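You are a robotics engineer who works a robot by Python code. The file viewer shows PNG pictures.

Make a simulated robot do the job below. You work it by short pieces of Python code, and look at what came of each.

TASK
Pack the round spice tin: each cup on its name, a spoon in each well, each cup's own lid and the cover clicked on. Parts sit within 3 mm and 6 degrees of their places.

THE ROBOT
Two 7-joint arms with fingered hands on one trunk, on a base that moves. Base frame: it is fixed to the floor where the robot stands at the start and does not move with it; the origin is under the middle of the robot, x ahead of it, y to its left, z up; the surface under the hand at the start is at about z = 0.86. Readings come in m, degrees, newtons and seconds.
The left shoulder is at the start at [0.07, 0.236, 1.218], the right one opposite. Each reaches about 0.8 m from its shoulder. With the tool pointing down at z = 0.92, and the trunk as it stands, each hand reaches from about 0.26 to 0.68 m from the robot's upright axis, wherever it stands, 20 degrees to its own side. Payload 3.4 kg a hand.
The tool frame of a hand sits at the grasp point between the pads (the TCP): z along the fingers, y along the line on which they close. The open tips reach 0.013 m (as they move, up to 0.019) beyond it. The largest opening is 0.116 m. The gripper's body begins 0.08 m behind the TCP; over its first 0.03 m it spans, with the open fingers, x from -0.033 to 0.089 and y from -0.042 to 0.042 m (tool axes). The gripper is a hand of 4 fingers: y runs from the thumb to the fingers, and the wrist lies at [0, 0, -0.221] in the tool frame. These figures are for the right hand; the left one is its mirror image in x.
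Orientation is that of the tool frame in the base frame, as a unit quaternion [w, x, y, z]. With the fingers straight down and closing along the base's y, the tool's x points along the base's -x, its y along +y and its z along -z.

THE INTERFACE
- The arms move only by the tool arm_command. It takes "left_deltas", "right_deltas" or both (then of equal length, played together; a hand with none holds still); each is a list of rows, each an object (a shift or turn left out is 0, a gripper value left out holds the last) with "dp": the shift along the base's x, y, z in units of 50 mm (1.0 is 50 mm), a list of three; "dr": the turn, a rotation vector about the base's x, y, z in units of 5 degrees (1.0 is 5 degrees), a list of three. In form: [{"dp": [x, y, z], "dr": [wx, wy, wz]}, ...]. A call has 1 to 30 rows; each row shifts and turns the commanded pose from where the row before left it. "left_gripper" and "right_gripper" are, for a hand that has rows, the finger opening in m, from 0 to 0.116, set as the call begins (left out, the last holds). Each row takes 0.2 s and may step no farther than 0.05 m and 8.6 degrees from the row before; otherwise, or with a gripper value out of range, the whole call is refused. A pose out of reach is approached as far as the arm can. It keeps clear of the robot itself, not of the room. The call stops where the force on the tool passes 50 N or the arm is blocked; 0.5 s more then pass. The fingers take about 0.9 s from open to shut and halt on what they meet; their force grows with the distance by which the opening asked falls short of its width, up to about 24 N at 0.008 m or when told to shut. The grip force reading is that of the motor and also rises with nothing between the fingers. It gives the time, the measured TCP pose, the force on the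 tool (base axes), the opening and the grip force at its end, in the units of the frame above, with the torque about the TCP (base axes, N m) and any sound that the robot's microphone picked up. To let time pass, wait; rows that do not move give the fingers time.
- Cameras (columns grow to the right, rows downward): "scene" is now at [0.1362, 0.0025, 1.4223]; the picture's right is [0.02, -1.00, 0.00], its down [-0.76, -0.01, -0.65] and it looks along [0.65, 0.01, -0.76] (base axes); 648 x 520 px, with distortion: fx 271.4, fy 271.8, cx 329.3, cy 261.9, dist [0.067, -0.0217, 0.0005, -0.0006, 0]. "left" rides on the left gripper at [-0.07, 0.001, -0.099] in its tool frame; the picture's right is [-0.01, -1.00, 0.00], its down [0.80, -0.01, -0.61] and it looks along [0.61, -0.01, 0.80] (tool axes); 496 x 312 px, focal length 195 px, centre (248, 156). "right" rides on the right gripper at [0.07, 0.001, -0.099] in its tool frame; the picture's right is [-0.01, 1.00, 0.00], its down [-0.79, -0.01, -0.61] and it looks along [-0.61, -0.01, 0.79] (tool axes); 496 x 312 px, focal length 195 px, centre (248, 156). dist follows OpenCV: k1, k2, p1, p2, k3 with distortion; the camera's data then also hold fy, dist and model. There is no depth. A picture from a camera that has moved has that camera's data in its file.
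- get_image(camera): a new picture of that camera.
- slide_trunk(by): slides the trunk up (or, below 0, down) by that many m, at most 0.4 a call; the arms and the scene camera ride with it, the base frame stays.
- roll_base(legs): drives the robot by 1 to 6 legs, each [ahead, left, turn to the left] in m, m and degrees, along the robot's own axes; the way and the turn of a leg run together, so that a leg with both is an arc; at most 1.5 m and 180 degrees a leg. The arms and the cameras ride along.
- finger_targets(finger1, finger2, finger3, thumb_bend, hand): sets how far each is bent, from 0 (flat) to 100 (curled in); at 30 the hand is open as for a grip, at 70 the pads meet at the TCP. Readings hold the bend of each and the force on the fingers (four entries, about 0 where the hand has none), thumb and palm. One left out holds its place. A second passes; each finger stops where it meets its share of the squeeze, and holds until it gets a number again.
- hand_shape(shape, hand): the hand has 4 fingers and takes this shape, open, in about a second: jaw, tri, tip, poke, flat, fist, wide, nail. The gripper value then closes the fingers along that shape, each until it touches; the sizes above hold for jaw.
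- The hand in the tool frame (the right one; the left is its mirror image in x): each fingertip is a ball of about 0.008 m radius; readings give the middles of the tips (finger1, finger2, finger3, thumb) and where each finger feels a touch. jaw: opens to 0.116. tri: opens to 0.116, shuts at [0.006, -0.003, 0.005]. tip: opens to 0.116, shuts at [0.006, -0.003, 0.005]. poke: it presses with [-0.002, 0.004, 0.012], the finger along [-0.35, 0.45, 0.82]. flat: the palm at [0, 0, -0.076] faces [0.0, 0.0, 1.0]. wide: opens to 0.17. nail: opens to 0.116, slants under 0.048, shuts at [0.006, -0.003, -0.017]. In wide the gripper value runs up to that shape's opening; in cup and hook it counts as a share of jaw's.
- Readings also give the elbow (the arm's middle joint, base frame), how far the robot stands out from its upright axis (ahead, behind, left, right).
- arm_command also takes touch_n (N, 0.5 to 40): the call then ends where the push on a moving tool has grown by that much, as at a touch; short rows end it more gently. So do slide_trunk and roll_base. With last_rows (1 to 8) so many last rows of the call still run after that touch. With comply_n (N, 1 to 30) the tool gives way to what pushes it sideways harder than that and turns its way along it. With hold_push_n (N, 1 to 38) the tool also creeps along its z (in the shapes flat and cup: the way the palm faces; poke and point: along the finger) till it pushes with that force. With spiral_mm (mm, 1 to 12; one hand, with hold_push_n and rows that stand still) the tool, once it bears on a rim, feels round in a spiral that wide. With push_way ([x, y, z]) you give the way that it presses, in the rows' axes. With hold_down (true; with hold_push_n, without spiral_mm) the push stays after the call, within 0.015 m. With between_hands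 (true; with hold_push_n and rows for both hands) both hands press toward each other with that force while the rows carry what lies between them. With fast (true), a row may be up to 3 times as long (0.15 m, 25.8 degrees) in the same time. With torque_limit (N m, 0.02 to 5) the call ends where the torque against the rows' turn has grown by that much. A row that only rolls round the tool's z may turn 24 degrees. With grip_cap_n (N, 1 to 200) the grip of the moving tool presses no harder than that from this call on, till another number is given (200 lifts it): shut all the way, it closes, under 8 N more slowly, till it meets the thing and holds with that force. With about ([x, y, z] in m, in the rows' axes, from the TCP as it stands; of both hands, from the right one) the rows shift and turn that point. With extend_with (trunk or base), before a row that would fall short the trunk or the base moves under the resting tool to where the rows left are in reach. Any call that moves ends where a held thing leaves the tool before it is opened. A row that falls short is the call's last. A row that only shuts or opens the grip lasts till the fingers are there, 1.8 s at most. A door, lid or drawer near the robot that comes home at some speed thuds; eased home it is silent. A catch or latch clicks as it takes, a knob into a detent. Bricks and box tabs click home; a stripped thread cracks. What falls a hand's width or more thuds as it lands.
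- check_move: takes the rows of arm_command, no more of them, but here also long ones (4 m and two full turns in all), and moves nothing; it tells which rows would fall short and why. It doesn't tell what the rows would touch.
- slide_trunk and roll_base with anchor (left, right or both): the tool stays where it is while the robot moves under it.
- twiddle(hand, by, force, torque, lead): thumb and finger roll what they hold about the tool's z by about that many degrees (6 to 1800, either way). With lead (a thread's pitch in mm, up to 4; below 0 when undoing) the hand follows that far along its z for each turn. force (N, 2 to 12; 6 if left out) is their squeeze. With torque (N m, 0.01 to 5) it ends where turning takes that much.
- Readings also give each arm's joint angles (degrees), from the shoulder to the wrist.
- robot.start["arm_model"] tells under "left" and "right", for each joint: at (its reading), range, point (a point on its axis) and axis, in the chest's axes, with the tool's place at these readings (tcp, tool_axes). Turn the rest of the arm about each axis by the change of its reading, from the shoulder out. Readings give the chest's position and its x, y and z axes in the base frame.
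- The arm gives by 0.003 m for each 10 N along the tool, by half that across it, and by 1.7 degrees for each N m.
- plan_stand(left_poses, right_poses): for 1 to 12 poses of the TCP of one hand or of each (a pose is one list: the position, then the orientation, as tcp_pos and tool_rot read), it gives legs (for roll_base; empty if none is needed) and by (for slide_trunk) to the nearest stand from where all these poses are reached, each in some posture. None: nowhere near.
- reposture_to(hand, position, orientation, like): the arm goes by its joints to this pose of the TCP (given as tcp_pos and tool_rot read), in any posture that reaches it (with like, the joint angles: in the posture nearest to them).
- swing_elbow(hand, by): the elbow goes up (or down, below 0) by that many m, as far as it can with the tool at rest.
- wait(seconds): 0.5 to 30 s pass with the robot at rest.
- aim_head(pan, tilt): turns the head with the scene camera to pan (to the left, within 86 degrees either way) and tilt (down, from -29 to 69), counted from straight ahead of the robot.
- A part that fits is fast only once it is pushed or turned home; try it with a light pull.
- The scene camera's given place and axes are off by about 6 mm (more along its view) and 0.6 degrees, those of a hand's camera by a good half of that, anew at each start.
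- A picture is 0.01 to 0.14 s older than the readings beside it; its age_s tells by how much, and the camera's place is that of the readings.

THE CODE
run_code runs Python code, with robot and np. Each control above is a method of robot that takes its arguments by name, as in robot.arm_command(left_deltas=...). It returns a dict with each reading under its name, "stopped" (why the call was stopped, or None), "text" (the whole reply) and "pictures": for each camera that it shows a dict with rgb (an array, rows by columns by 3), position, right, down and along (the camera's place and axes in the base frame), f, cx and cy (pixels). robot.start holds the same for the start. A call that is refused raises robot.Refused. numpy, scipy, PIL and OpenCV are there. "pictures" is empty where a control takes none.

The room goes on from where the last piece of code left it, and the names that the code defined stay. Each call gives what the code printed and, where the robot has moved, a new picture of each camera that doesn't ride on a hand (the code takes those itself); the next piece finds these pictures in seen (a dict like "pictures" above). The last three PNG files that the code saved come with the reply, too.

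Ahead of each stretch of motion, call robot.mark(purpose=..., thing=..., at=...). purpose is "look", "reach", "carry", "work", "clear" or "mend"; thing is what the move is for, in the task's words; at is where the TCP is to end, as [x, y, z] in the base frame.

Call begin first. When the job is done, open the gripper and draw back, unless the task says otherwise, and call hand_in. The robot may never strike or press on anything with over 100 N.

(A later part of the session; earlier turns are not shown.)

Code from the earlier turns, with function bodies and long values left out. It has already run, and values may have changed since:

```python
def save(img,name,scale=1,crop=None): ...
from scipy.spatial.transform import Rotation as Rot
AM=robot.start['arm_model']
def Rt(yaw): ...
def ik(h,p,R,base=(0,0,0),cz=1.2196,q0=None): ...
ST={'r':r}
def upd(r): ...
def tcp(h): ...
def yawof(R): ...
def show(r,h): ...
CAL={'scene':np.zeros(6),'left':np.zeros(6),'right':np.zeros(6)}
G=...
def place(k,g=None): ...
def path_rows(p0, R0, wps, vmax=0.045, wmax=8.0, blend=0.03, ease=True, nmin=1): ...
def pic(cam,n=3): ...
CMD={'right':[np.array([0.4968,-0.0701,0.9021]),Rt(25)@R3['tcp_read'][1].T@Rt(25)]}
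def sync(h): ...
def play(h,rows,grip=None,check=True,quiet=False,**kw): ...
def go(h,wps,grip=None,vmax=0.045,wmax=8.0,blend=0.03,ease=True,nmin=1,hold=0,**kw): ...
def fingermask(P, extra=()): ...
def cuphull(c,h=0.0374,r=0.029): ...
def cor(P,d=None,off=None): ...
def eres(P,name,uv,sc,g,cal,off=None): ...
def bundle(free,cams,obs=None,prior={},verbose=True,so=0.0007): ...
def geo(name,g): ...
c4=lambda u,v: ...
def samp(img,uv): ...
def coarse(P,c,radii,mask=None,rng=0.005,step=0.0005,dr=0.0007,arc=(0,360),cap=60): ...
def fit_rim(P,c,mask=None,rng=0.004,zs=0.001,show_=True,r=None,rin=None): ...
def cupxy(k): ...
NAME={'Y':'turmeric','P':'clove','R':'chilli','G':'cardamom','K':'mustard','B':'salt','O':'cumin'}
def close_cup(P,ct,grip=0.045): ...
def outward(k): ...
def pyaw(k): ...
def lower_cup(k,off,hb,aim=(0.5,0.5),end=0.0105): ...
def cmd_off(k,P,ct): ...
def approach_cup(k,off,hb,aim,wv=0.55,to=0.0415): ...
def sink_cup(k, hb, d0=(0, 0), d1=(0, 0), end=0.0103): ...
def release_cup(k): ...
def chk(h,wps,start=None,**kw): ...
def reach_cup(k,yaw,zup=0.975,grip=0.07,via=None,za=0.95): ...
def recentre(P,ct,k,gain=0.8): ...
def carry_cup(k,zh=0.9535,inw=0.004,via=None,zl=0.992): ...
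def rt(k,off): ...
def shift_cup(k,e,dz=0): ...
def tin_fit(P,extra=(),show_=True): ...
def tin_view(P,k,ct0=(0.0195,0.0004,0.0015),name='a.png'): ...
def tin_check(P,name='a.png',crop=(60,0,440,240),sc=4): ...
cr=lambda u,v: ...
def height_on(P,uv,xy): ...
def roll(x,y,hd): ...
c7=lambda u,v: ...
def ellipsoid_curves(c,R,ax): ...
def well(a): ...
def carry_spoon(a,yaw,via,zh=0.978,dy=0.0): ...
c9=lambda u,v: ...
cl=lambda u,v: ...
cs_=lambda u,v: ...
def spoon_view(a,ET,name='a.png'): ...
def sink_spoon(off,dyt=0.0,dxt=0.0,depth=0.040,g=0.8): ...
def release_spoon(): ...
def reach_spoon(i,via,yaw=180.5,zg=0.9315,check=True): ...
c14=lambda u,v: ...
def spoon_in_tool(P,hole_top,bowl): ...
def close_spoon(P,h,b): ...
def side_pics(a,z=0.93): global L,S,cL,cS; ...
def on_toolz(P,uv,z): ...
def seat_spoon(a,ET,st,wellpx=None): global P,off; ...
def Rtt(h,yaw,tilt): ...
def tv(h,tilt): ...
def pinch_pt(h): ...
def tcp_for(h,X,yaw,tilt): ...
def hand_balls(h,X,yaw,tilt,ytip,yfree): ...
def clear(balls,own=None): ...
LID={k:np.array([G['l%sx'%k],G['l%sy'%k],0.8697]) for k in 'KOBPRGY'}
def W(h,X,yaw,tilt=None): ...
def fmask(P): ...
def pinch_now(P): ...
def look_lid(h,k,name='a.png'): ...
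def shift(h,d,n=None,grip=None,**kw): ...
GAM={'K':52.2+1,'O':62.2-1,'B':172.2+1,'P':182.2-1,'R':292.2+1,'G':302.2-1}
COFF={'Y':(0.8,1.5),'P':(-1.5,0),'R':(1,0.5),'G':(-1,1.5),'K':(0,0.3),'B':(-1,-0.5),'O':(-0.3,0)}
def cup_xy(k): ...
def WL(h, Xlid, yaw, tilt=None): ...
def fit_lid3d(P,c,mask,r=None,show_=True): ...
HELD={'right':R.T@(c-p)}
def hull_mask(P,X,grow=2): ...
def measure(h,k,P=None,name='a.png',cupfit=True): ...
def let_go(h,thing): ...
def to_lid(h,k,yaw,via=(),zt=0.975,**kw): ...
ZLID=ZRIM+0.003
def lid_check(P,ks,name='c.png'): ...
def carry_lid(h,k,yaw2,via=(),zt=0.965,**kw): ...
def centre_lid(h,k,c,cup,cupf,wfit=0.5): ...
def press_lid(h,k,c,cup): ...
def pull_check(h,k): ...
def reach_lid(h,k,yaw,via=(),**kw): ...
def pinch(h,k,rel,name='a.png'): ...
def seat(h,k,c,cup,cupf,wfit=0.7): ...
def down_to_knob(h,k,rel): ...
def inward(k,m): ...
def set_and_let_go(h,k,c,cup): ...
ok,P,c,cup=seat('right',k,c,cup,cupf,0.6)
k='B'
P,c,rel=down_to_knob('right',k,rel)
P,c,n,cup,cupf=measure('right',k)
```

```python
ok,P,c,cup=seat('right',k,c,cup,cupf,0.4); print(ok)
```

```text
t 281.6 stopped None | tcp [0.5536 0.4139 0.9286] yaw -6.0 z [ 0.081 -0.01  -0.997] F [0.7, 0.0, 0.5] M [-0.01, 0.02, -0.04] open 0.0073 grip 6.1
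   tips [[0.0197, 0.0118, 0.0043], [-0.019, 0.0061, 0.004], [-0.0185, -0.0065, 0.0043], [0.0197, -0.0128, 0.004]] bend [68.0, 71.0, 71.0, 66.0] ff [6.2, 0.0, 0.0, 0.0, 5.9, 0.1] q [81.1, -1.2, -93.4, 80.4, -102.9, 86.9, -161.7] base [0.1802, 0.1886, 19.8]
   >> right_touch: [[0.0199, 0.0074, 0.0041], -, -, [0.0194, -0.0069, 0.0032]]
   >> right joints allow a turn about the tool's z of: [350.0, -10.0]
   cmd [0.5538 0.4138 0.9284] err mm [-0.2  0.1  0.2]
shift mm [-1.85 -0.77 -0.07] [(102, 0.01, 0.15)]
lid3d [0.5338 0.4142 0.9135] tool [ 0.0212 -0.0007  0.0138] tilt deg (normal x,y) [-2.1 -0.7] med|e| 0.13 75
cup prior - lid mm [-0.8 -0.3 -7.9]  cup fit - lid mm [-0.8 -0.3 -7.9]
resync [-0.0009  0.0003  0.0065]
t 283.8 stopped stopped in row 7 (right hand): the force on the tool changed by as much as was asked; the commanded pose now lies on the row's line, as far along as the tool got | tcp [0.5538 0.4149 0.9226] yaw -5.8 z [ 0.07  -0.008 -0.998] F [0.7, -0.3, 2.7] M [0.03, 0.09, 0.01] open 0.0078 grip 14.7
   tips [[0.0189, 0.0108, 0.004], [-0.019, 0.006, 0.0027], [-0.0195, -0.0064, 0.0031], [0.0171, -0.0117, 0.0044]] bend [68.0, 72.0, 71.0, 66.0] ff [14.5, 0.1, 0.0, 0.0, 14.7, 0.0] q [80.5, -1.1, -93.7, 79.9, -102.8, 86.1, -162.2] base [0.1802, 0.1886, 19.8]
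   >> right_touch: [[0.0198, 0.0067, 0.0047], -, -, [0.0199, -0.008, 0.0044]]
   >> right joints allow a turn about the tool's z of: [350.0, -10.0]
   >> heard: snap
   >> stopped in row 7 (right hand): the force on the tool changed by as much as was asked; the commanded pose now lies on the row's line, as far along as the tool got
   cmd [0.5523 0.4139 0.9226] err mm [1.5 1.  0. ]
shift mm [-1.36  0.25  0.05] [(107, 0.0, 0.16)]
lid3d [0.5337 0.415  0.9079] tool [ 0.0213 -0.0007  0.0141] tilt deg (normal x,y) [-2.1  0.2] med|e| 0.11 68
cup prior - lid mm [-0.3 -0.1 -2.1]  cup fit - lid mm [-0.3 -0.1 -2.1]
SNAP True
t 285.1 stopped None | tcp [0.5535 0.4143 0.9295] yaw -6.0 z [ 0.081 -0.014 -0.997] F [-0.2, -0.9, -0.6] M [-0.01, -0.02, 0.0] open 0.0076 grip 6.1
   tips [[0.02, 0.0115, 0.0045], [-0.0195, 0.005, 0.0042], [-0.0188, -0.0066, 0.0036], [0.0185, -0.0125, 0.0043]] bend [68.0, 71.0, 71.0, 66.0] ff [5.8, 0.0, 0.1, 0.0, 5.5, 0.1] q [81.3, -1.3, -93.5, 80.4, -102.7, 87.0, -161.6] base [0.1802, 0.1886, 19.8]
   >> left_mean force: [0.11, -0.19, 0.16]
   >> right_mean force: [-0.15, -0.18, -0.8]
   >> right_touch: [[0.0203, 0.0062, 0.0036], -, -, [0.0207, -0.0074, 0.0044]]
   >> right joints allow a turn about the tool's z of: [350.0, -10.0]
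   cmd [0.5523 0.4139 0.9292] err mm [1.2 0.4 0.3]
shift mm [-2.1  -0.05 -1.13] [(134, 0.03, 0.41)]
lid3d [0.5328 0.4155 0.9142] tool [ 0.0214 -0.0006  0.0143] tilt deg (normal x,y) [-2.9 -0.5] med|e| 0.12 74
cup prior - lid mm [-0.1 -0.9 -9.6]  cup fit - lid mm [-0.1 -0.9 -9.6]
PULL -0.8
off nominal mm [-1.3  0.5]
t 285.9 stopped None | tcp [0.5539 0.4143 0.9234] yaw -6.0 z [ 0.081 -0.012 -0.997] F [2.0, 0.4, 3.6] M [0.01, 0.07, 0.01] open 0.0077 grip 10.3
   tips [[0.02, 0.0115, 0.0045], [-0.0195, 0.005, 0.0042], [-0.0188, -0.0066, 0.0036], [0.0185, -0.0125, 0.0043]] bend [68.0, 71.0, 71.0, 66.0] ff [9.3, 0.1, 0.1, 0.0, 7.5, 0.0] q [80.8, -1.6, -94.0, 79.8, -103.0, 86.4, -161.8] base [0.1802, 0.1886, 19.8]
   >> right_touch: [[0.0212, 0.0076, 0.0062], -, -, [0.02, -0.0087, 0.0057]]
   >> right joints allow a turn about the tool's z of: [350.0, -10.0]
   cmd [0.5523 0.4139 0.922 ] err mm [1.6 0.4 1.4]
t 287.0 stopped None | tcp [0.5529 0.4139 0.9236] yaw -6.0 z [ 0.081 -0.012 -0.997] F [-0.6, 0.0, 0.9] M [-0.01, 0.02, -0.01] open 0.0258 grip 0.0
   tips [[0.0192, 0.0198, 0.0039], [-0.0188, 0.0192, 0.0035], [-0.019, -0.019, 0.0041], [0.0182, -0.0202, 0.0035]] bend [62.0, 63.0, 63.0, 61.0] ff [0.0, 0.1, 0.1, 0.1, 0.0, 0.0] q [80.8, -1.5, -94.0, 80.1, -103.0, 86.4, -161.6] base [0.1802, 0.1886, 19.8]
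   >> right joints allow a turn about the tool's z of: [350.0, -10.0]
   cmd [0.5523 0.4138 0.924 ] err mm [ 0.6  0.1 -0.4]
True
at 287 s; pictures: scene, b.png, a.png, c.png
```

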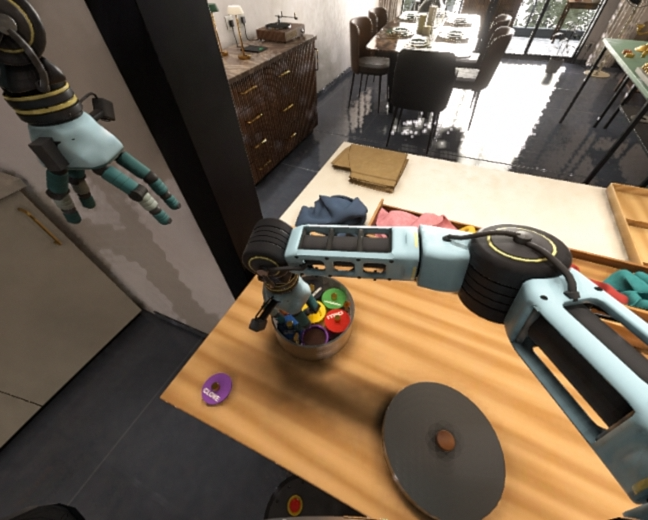

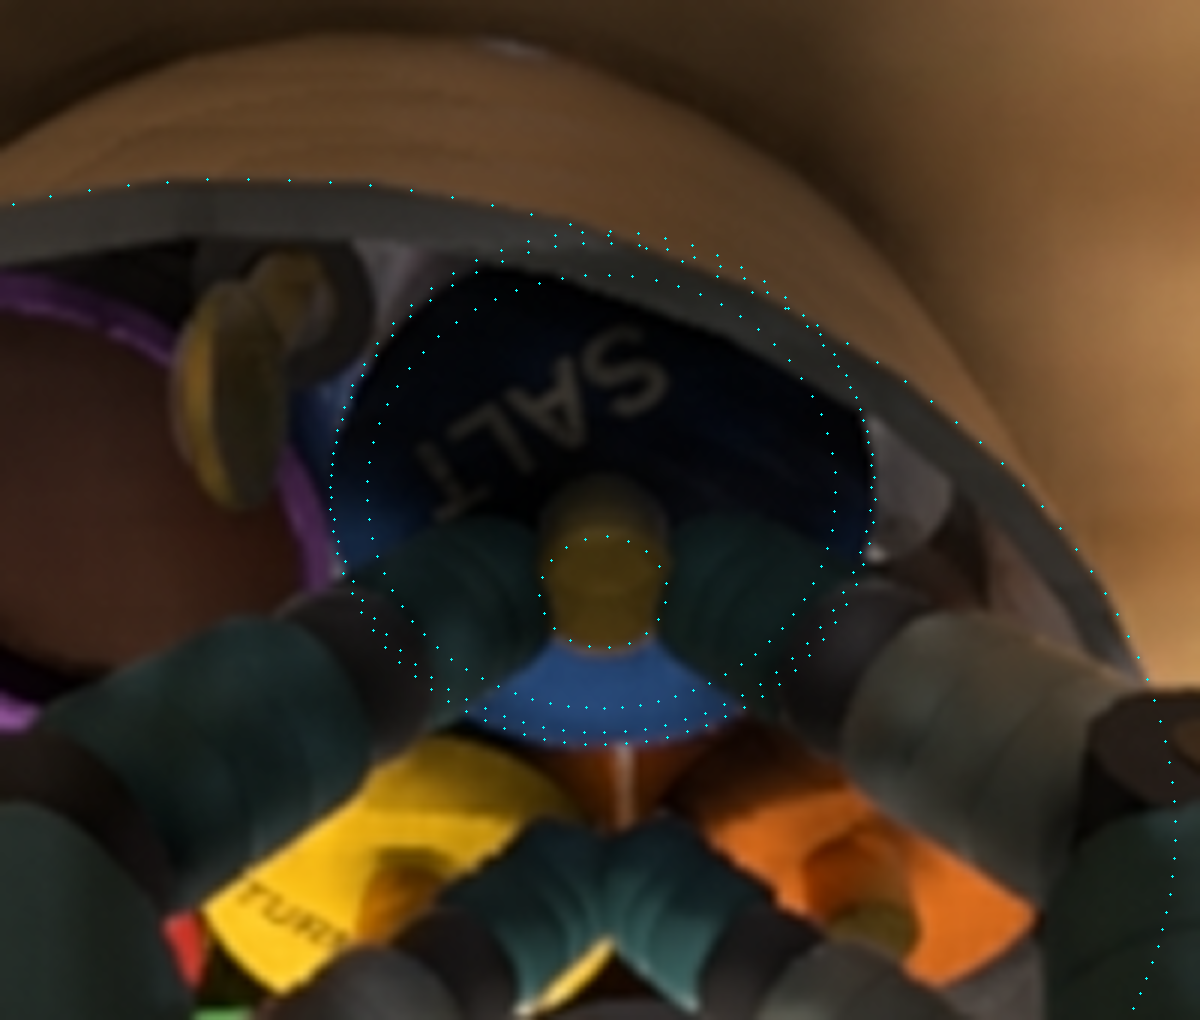

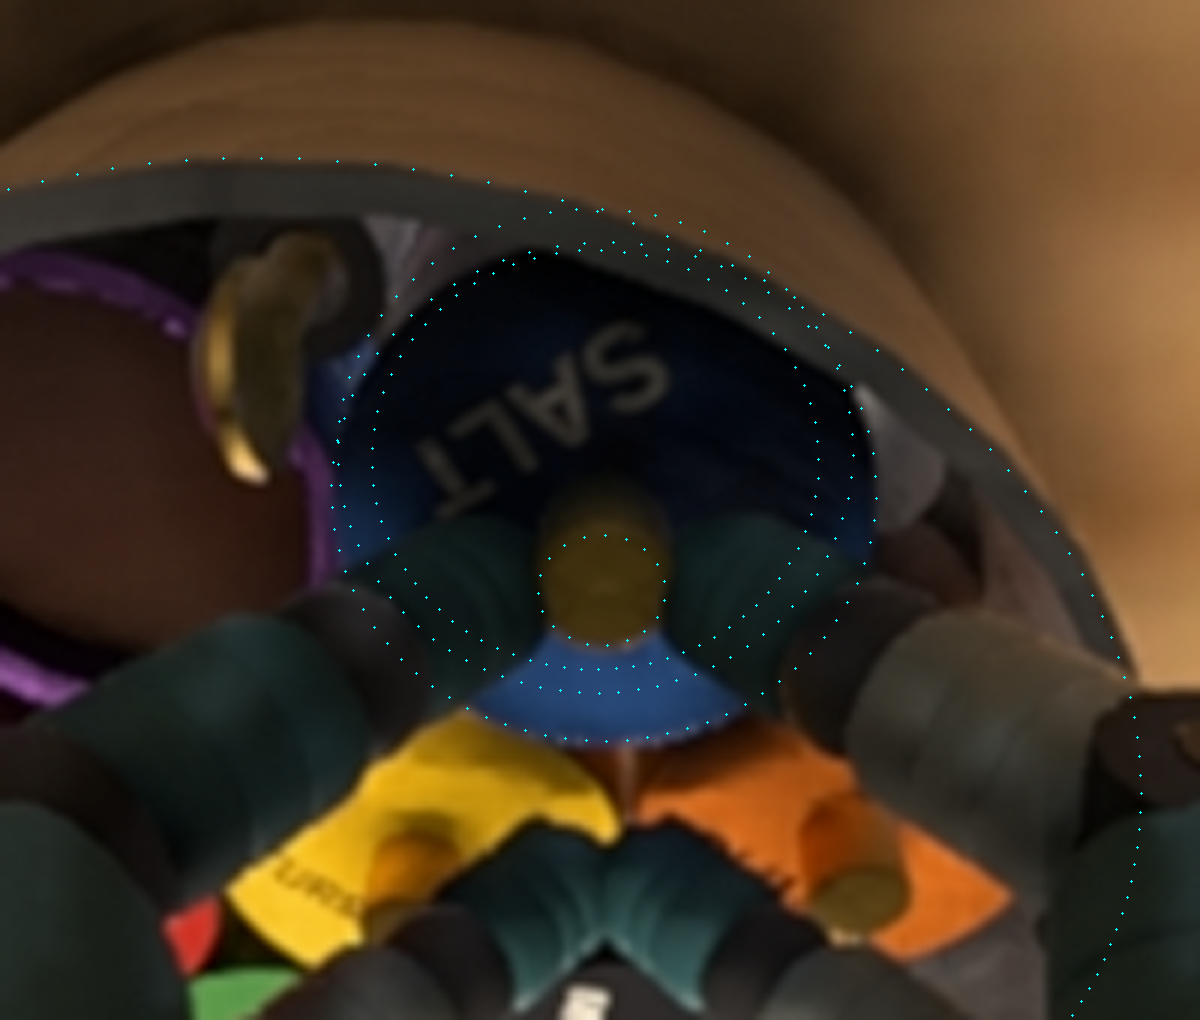

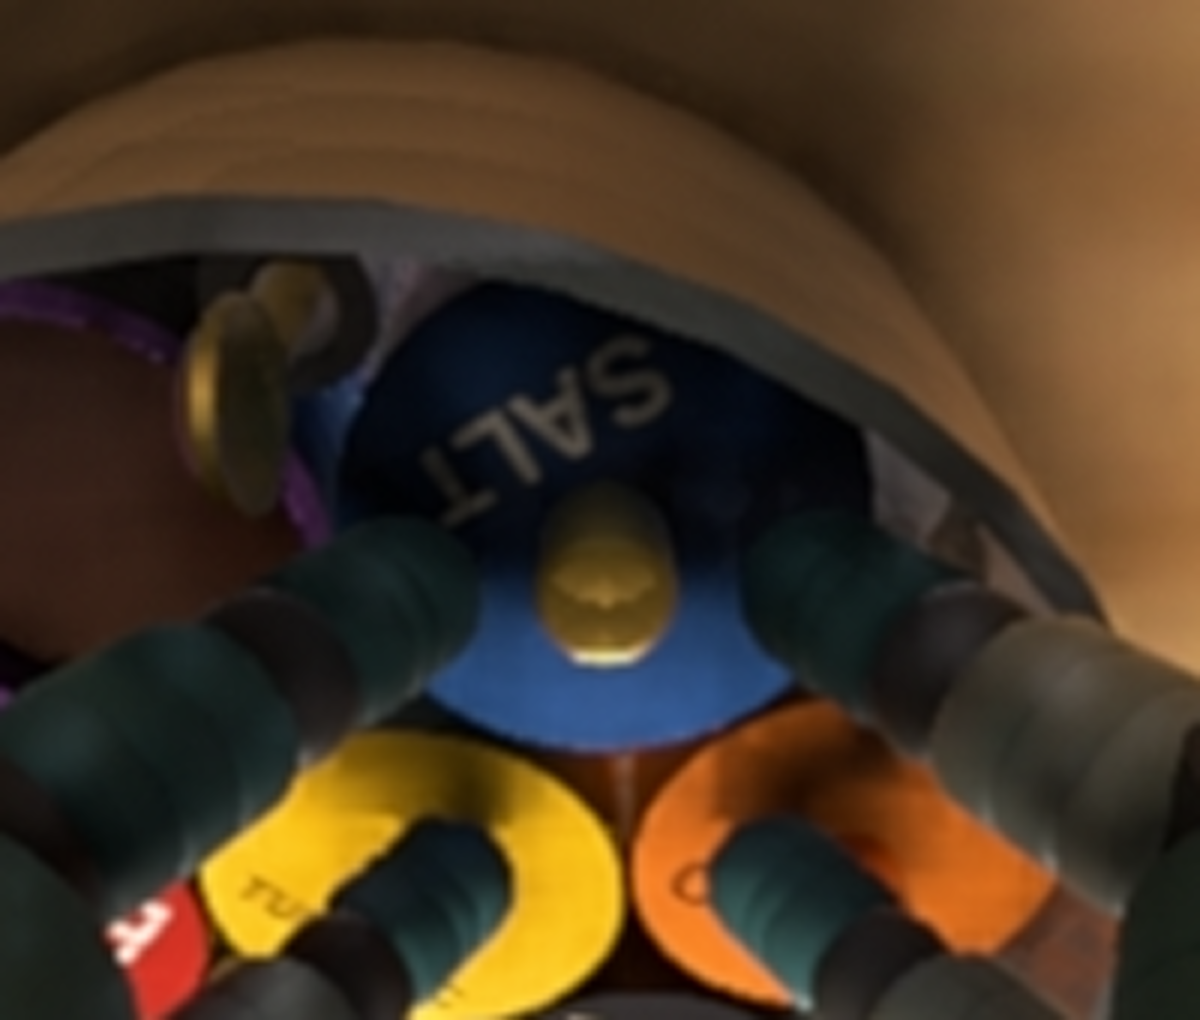

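```python
CMD['left']=[*tcp('left')]; ST['yawleft']=yawof(CMD['left'][1]); CMD['left'][1]=Rt(round(ST['yawleft'],1)); ST['yawleft']=round(ST['yawleft'],1)
print(sync('left'),CMD['left'],ST['yawleft'])
base=(0.1802,0.1886,19.8); ql=np.array(ST['r']['left_joint angles']); qr=np.array(ST['r']['right_joint angles'])
print(np.array(AM['left']['range']).T, np.array(AM['right']['range']).T)
VC=np.array([G['vx'],G['vy']])
for dz in (0,0.06,0.12):
    print('trunk',dz)
    for yaw in (60,100,140):
        q,e=ik('left',tcp_for('left',LID['P']+[0,0,0.012],yaw,5),Rtt('left',yaw,5),base,cz=1.2196+dz,q0=ql); print('  L lid',yaw,q.round(0),round(e,1))
        q,e=ik('left',tcp_for('left',LID['P']+[0,0,0.08],yaw,5),Rtt('left',yaw,5),base,cz=1.2196+dz,q0=ql); print('  L lid high',yaw,q.round(0),round(e,1))
    q,e=ik('left',tcp_for('left',np.r_[place('P'),0.92],181,5),Rtt('left',181,5),base,cz=1.2196+dz,q0=ql); print('  L place',q.round(0),round(e,1))
    for z in (0.90,0.99):
        q,e=ik('left',np.r_[VC,z],Rt(90),base,cz=1.2196+dz,q0=ql); print('  L cover',z,q.round(0),round(e,1))
        q,e=ik('right',np.r_[VC,z],Rt(200),base,cz=1.2196+dz,q0=qr*[1,1,1,1,1,1,0]); print('  R cover',z,q.round(0),round(e,1))
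for yaw in (20,100,140):
    print(yaw,chk('left',[W('left',np.r_[LID['P'][:2],0.96],yaw),W('left',np.r_[LID['P'][:2],0.88],yaw)]))
```

```text
[-0.001  -0.0014  0.0004] [array([0.5141, 0.6564, 1.163 ]), array([[-0.9403, -0.3404,  0.    ],
       [-0.3404,  0.9403,  0.    ],
       [ 0.    ,  0.    , -1.    ]])] 19.9
[[ -66.  -23. -147.    2. -164. -115. -172.]
 [ 170.  147.  147.  144.  164.  115.  172.]] [[ -66.  -23. -147.    2. -164. -115. -172.]
 [ 170.  147.  147.  144.  164.  115.  172.]]
trunk 0
  L lid 60 [  66.   75.  -93.  140. -109.   77.   17.] 0.0
  L lid high 60 [ 134.   67. -147.  144.  -87.   67.   17.] 2.8
  L lid 100 [  64.   75.  -91.  140. -112.   75.   57.] 0.0
  L lid high 100 [ 131.   69. -144.  144.  -90.   66.   58.] 3.0
  L lid 140 [  61.   75.  -88.  140. -115.   75.   98.] 0.0
  L lid high 140 [ 134.   67. -147.  144.  -92.   64.   99.] 3.3
  L place [  76.   28.  -90.  110. -108.   86.  154.] 0.0
  L cover 0.9 [  77.  -22. -101.   90. -102.   84.   94.] 0.0
  R cover 0.9 [  22.   52.  -54.  144. -124.  109.  -15.] 34.1
  L cover 0.99 [ 80. -22. -87.  93. -99.  97.  94.] 0.0
  R cover 0.99 [ 51.  50. -57. 144. -91. 115.  -1.] 49.5
trunk 0.06
  L lid 60 [  57.   70.  -95.  133. -119.   71.   17.] 0.0
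  L lid high 60 [  67.   75.  -92.  141. -108.   78.   17.] 0.0
  L lid 100 [  53.   71.  -91.  133. -121.   69.   57.] 0.0
  L lid high 100 [  65.   75.  -90.  141. -110.   76.   57.] 0.0
  L lid 140 [  49.   71.  -86.  133. -125.   70.   97.] 0.0
  L lid high 140 [  63.   75.  -88.  141. -114.   76.   98.] 0.0
  L place [  62.   27.  -85.  106. -120.   87.  150.] 0.0
  L cover 0.9 [  61.  -20. -102.   85. -117.   86.   89.] 0.0
  R cover 0.9 [  18.   60.  -65.  144. -139.   92.  -15.] 10.1
  L cover 0.99 [  74.  -21.  -95.   92. -104.   91.   93.] 0.0
  R cover 0.99 [  28.   50.  -52.  144. -114.  115.  -11.] 41.8
trunk 0.12
  L lid 60 [  48.   65.  -94.  124. -126.   65.   16.] 0.0
  L lid high 60 [  58.   71.  -95.  134. -118.   72.   17.] 0.0
  L lid 100 [  43.   65.  -89.  124. -129.   64.   56.] 0.0
  L lid high 100 [  54.   71.  -91.  134. -120.   70.   57.] 0.0
  L lid 140 [  37.   65.  -83.  124. -133.   65.   96.] 0.0
  L lid high 140 [  50.   71.  -86.  134. -124.   70.   98.] 0.0
  L place [  59.   25.  -91.   99. -125.   79.  149.] 0.0
  L cover 0.9 [  54.  -21. -108.   76. -122.   80.   85.] 0.0
  R cover 0.9 [  67.   56. -124.  137. -142.   68.    5.] 0.0
  L cover 0.99 [  57.  -19.  -96.   88. -121.   94.   87.] 0.0
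  R cover 0.99 [   7.   51.  -47.  144. -136.  107.  -22.] 23.6
20 (10, 'every row is in reach')
100 (13, 'every row is in reach')
140 (18, 'every row is in reach')
at 287 s; pictures: scene
```

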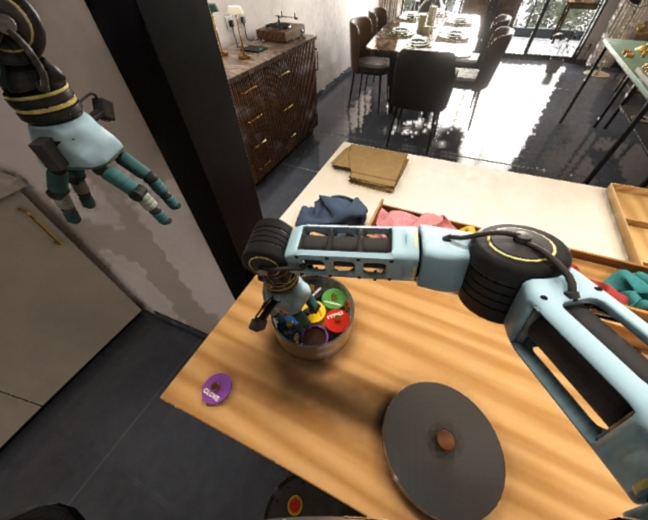

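```python
def rows_for(h,wps,**kw):
    p0,R0_=CMD[h]; ST['yaw']=ST['yaw'+h]; return path_rows(p0,R0_,wps,**kw)
def go2(wl,wr,gl=None,gr=None,only=False,delay=0,**kw):
    rl,el=rows_for('left',wl,**kw); rr,er=rows_for('right',wr,**kw)
    n=max(len(rl)+delay,len(rr)); rl,el=rows_for('left',wl,nmin=n-delay,**kw); rl=[{'dp':[0,0,0]}]*delay+rl; rr,er=rows_for('right',wr,nmin=n,**kw)
    c=robot.check_move(left_deltas=rl,right_deltas=rr); print(n,c['text'][:400])
    if only or 'every row is in reach' not in c['text']: return None
    a=dict(left_deltas=rl,right_deltas=rr)
    if gl is not None: a['left_gripper']=gl
    if gr is not None: a['right_gripper']=gr
    r=upd(robot.arm_command(**a))
    for h,rows,e in (('left',rl,el),('right',rr,er)):
        p,R=CMD[h]
        for w in rows: p=p+0.05*np.array(w.get('dp',[0,0,0])); R=Rot.from_rotvec(np.radians(5*np.array(w.get('dr',[0,0,0.])))).as_matrix()@R
        CMD[h]=[p,R]; ST['yaw'+h]=e[3]; show(r,h); print('   cmd',p,'err mm',((tcp(h)[0]-p)*1000).round(1))
    return r
k='P'; X=LID[k]; p,R=CMD['right']; here=p+R@pinch_pt('right')
wr=[W('right',np.r_[here[:2],0.985],ST['yawright']),W('right',[0.62,0.28,1.0],320,3),W('right',[0.66,0.05,1.03],275,0),W('right',[0.62,-0.20,1.06],225,0)]
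wl=[W('left',[0.415,0.53,0.97],95),W('left',np.r_[X[:2]+[0.003,0.001],0.925],108),W('left',np.r_[X[:2],0.900],110)]
go2(wl,wr,only=True,delay=3,blend=0.03); print(CAL)
```

```text
19 every row is in reach
left fingertips at the last pose, as now bent (base frame): [[0.324, 0.481, 0.899], [0.337, 0.445, 0.902], [0.461, 0.49, 0.902], [0.448, 0.526, 0.899]]
right fingertips at the last pose, as now bent (base frame): [[0.635, -0.214, 1.06], [0.607, -0.24, 1.06], [0.58, -0.214, 1.06], [0.605, -0.187, 1.06]]
{'scene': array([ 0.0009, -0.0052, -0.0049, -0.0021,  0.0079, -0.0034]), 'left': array([ 0.001 ,  0.0013,  0.0057, -0.0036, -0.0077, -0.0081]), 'right': array([-0.002 , -0.0011, -0.001 ,  0.0063,  0.0008,  0.0038])}
at 287 s; pictures: scene
```

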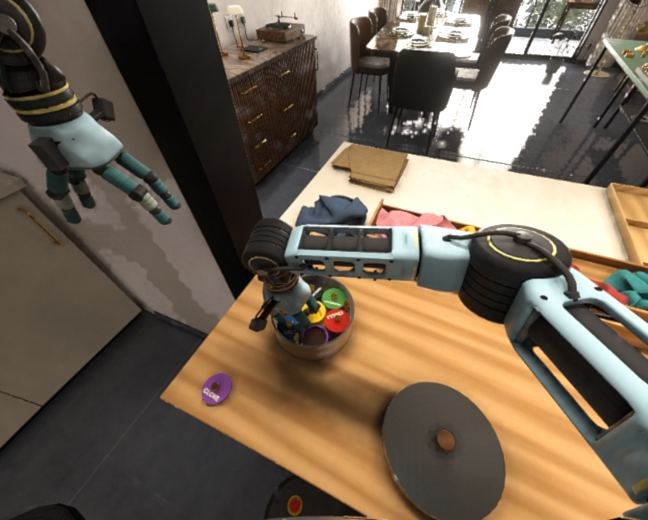

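```python
robot.mark(purpose='reach',thing='clove lid',at=list(W('left',X+[0,0,0.012],110)[0]))
r=go2(wl,wr,gl=0.028,delay=3,blend=0.03)
P,c,rel=look_lid('left',k); save(P['rgb'],'b.png',3); PL1=P
```

```text
19 every row is in reach
left fingertips at the last pose, as now bent (base frame): [[0.324, 0.481, 0.899], [0.337, 0.445, 0.902], [0.461, 0.49, 0.902], [0.448, 0.526, 0.899]]
right fingertips at the last pose, as now bent (base frame): [[0.635, -0.214, 1.06], [0.607, -0.24, 1.06], [0.58, -0.214, 1.06], [0.605, -0.187, 1.06]]
t 292.2 stopped None | tcp [0.3915 0.4873 0.9054] yaw 110.0 z [ 0.029 -0.084 -0.996] F [0.2, -0.6, -0.1] M [-0.03, -0.01, 0.05] open 0.0267 grip 0.0
   tips [[-0.0189, 0.0213, 0.0051], [0.0193, 0.0218, 0.0047], [0.0189, -0.022, 0.0046], [-0.0187, -0.0224, 0.0049]] bend [61.0, 60.0, 61.0, 61.0] ff [0.0, 0.0, 0.0, 0.0, 0.0, 0.0] q [70.2, 75.7, -93.7, 140.8, -109.1, 74.9, 66.8] base [0.1802, 0.1886, 19.8]
   >> left joints allow a turn about the tool's z of: [240.0, -100.0]
   >> right joints allow a turn about the tool's z of: [290.0, -50.0]
   cmd [0.392  0.4862 0.9053] err mm [-0.5  1.1  0.1]
t 292.2 stopped None | tcp [ 0.6075 -0.2117  1.0634] yaw -134.2 z [ 0.008  0.001 -1.   ] F [0.1, -1.0, 0.4] M [0.02, 0.0, 0.03] open 0.0263 grip 0.1
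   tips [[0.0192, 0.0198, 0.0039], [-0.0187, 0.0202, 0.0035], [-0.0186, -0.0199, 0.004], [0.0182, -0.0202, 0.0035]] bend [62.0, 62.0, 62.0, 61.0] ff [0.1, 0.0, 0.1, 0.0, 0.0, 0.0] q [87.3, 118.6, -76.9, 117.7, -83.9, 98.3, -116.4] base [0.1802, 0.1886, 19.8]
   >> left joints allow a turn about the tool's z of: [240.0, -100.0]
   >> right joints allow a turn about the tool's z of: [290.0, -50.0]
   cmd [ 0.6066 -0.2134  1.0637] err mm [ 0.9  1.7 -0.3]
rim world [0.3837 0.5041 0.8694] tool [-0.0216  0.0005  0.0329] med|e| 0.18 87
lid top rel. pinch point mm [ -0.4  -0.1 -29.3]
at 292 s; pictures: scene, a.png, b.png
```

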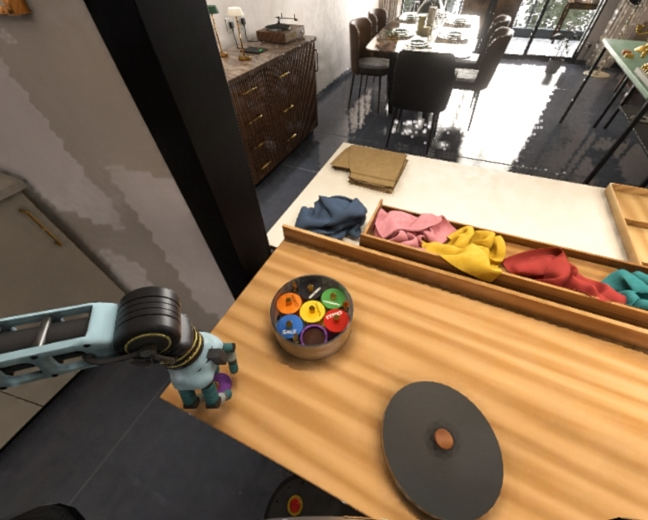

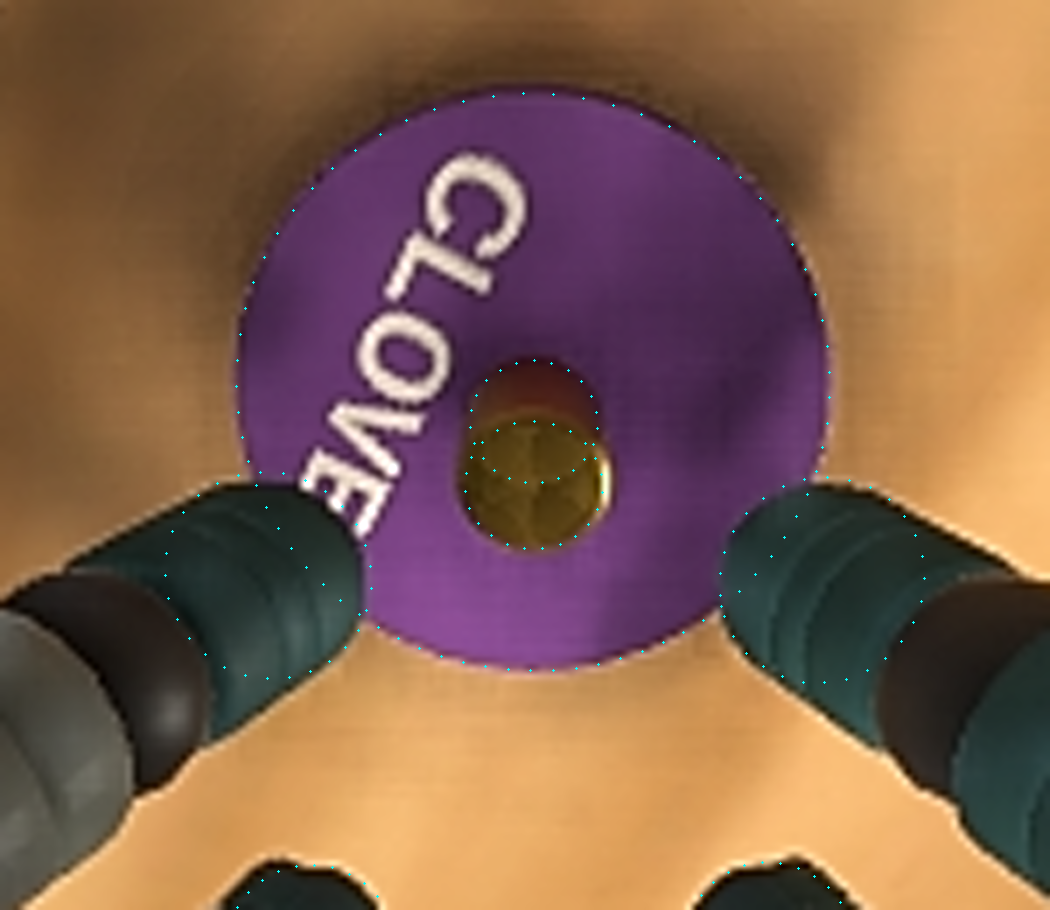

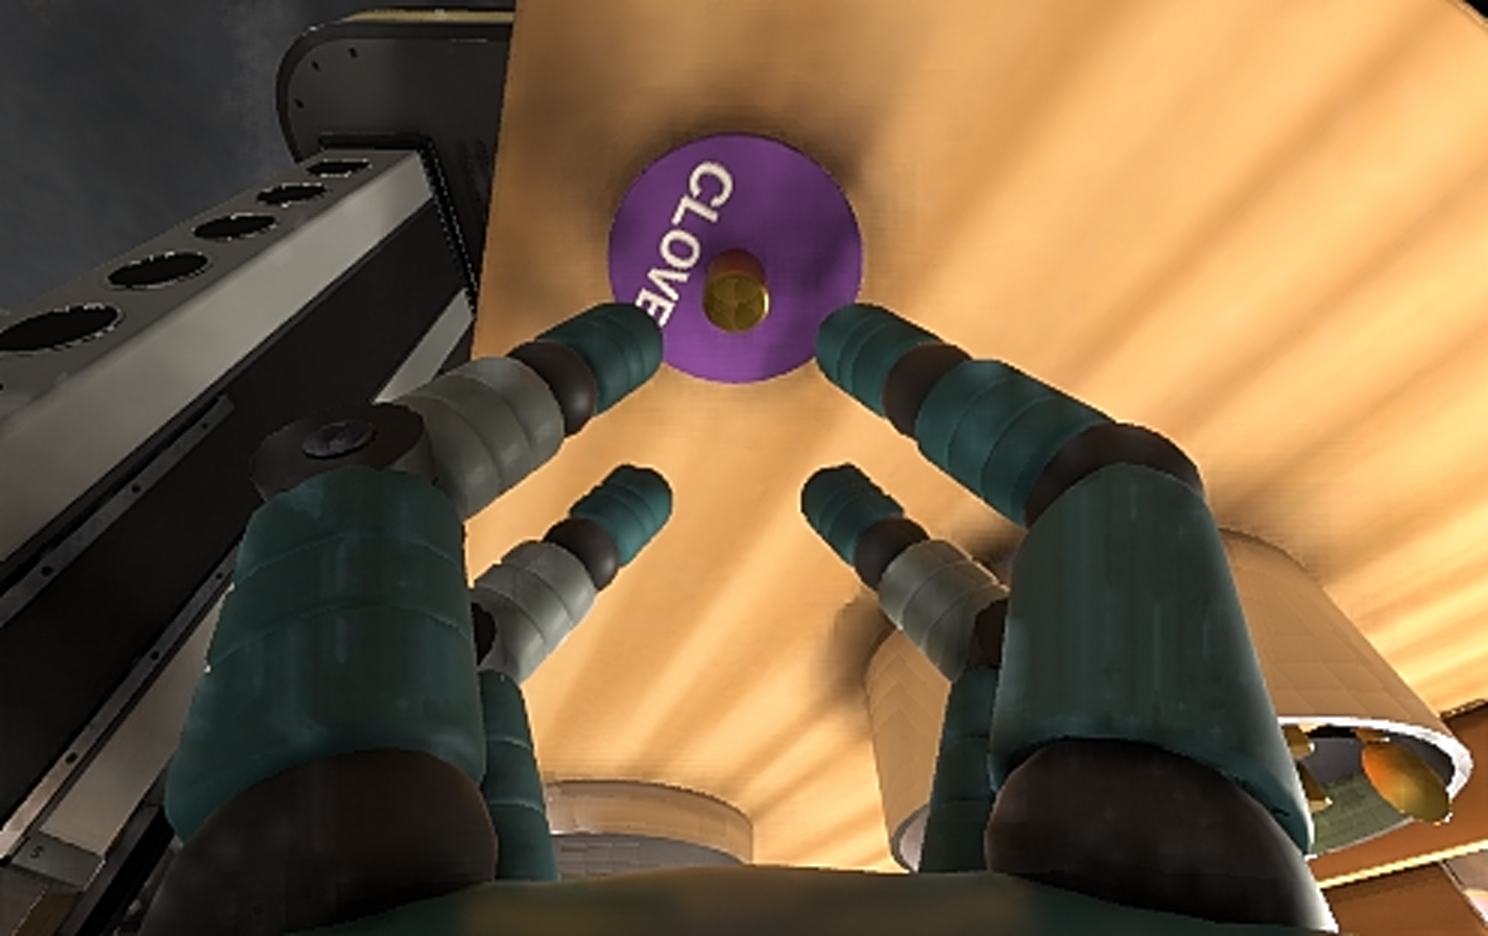

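```python
LID[k]=c.copy()
P,c,rel=down_to_knob('left',k,rel)
P,c,n=pinch('left',k,rel,'a.png')
```

```text
t 293.1 stopped None | tcp [0.3929 0.4866 0.8904] yaw 109.9 z [ 0.029 -0.081 -0.996] F [0.1, -1.1, -0.3] M [0.01, -0.01, -0.01] open 0.0267 grip 0.2
   tips [[-0.0189, 0.0213, 0.0051], [0.0193, 0.0218, 0.0047], [0.0189, -0.022, 0.0046], [-0.0187, -0.0224, 0.0049]] bend [61.0, 60.0, 61.0, 61.0] ff [0.0, 0.0, 0.1, 0.0, 0.1, 0.0] q [69.9, 75.0, -95.3, 139.8, -110.5, 73.7, 66.9] base [0.1802, 0.1886, 19.8]
   >> left joints allow a turn about the tool's z of: [240.0, -100.0]
   cmd [0.3917 0.4861 0.8886] err mm [1.2 0.5 1.8]
rim world [0.384  0.5054 0.87  ] tool [-0.021   0.0011  0.0171] med|e| 0.21 86
lid top rel. pinch point mm [ -1.3   0.3 -13.5]
t 295.2 stopped None | tcp [0.3918 0.4868 0.8875] yaw 109.9 z [ 0.03  -0.079 -0.996] F [-0.5, -0.3, 0.5] M [-0.03, -0.04, 0.01] open 0.006 grip 14.0
   tips [[-0.0199, 0.0115, 0.0052], [0.0191, 0.0051, 0.0042], [0.0187, -0.0039, 0.0038], [-0.019, -0.0131, 0.0036]] bend [67.0, 71.0, 72.0, 66.0] ff [11.9, 0.0, 0.1, 0.0, 11.8, 0.1] q [69.8, 75.0, -95.4, 139.7, -110.8, 73.6, 66.9] base [0.1802, 0.1886, 19.8]
   >> left_mean force: [-0.09, -0.21, 0.19]
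   >> left_touch: [[-0.0187, 0.0068, 0.0044], -, -, [-0.0191, -0.007, 0.0037]]
   >> right_mean force: [0.06, -0.28, -0.17]
   >> left joints allow a turn about the tool's z of: [240.0, -100.0]
   cmd [0.3917 0.4863 0.8871] err mm [0.1 0.5 0.4]
lid3d [0.3857 0.5067 0.8718] tool [-0.0206 -0.0007  0.0143] tilt deg (normal x,y) [-0.8 -1.2] med|e| 0.19 107
at 295 s; pictures: scene, b.png, a.png
```

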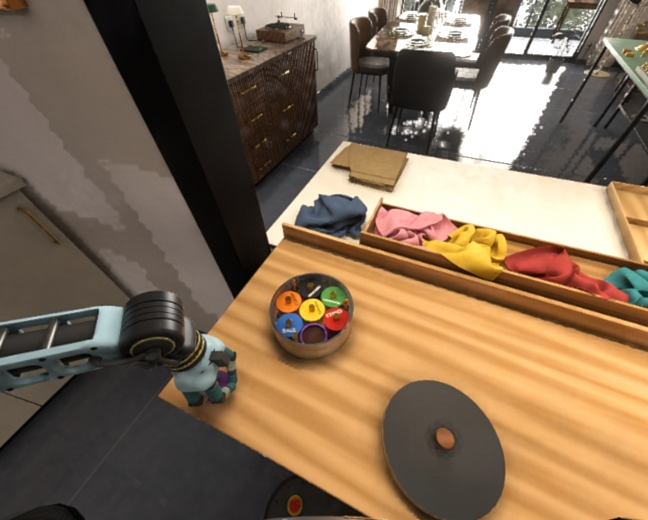

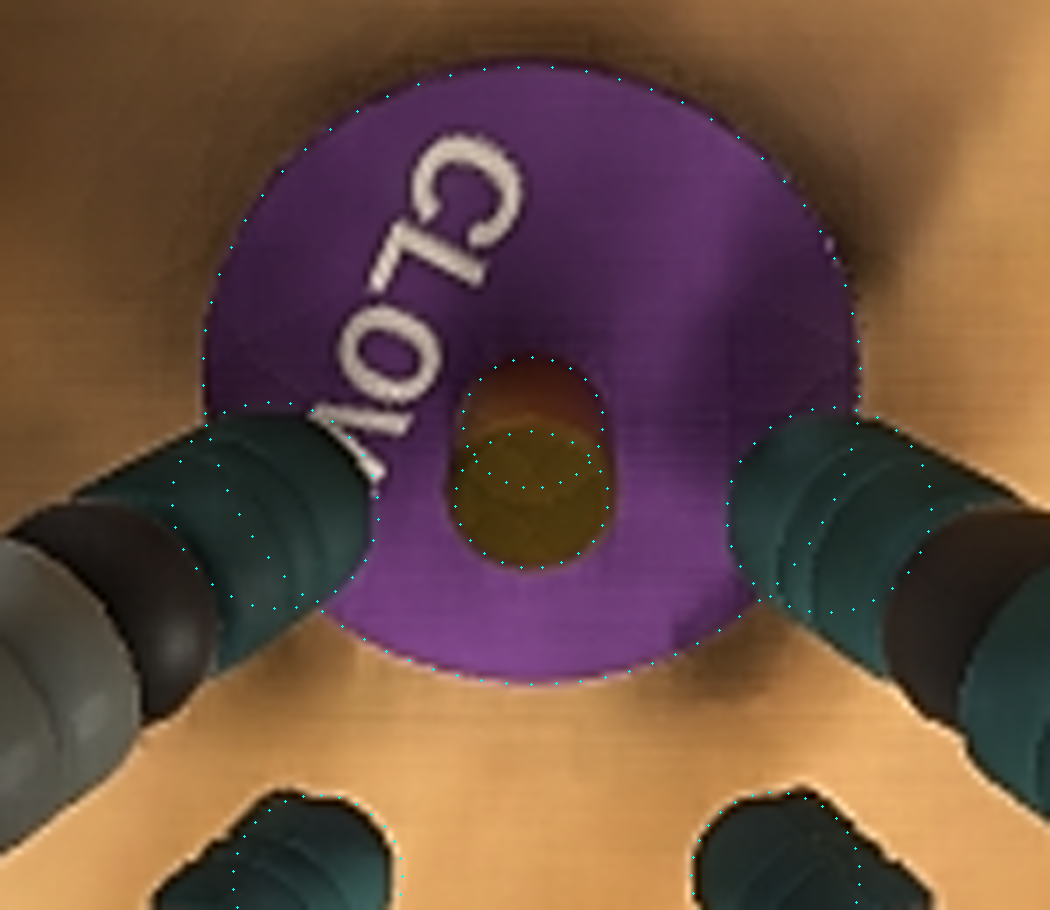

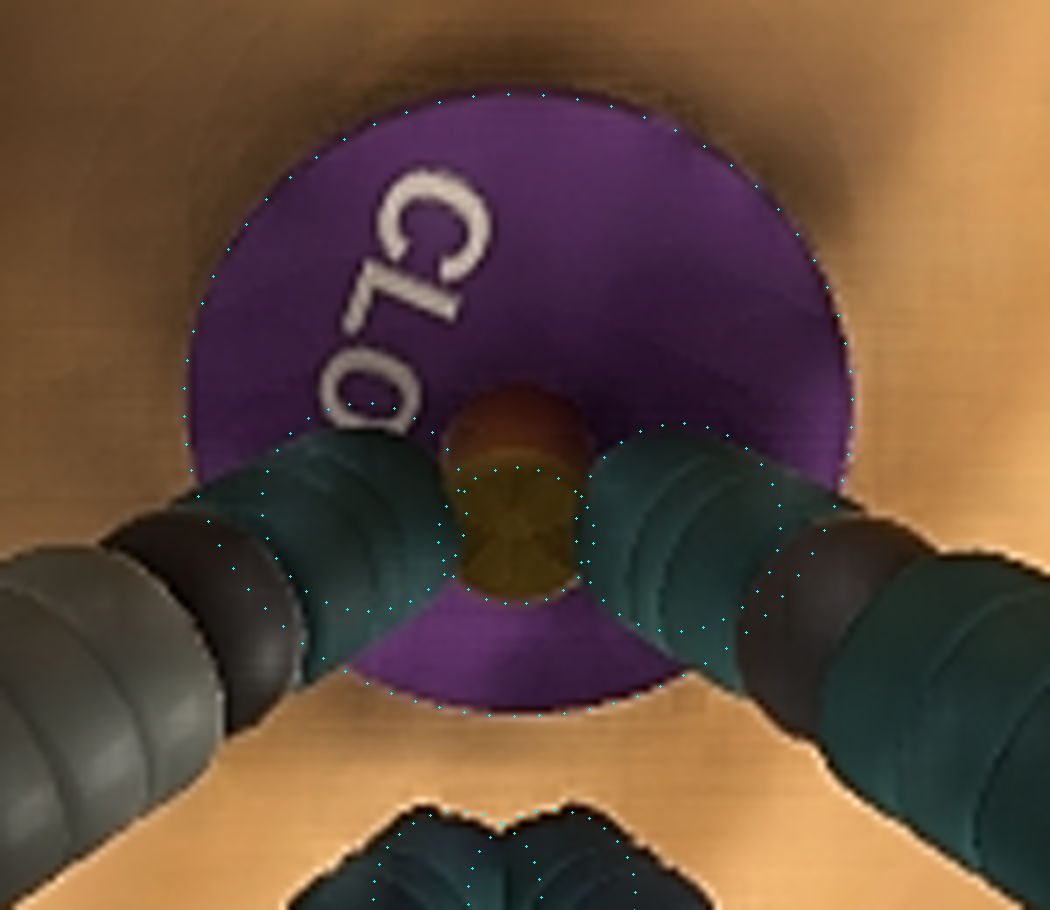

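```python
h='left'; here=CMD[h][0]+CMD[h][1]@HELD[h]; xy=cup_xy(k)+inward(k,0.005)
wps=[WL(h,np.r_[here[:2]+[0.004,0],0.905],110),WL(h,[0.43,0.468,0.965],135),WL(h,np.r_[xy,0.965],GAM[k]),WL(h,np.r_[xy,0.921],GAM[k])]
robot.mark(purpose='carry',thing='clove lid',at=list(WL(h,np.r_[cup_xy(k),ZLID],GAM[k])[0]))
r=go(h,wps,blend=0.025,vmax=0.035)
P,c,n,cup,cupf=measure('left',k)
```

```text
t 298.2 stopped None | tcp [0.5552 0.3585 0.9379] yaw -179.2 z [ 0.09   0.003 -0.996] F [-0.2, -0.2, 0.1] M [0.01, 0.01, 0.01] open 0.0063 grip 14.0
   tips [[-0.0199, 0.0115, 0.0052], [0.0191, 0.0051, 0.0042], [0.0187, -0.0039, 0.0038], [-0.019, -0.0131, 0.0036]] bend [67.0, 71.0, 72.0, 66.0] ff [13.1, 0.0, 0.1, 0.0, 13.2, 0.0] q [78.1, 27.8, -88.2, 109.9, -105.8, 87.7, 153.1] base [0.1802, 0.1886, 19.8]
   >> left_touch: [[-0.0182, 0.0068, 0.0038], -, -, [-0.0188, -0.0067, 0.0039]]
   >> left joints allow a turn about the tool's z of: [320.0, -20.0]
   cmd [0.5556 0.36   0.9371] err mm [-0.4 -1.5  0.8]
shift mm [-2.68  0.97 -1.16] [(89, -0.01, 0.24)]
lid3d [0.5355 0.3596 0.9216] tool [-0.0211 -0.0009  0.0148] tilt deg (normal x,y) [-1.6 -2.2] med|e| 0.14 104
cup fit vs prior mm [-0.5  0.3] n 38 med|e| 0.39
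cup prior - lid mm [ -6.3  -0.6 -17. ]  cup fit - lid mm [ -6.8  -0.3 -17. ]
at 298 s; pictures: scene, a.png
```

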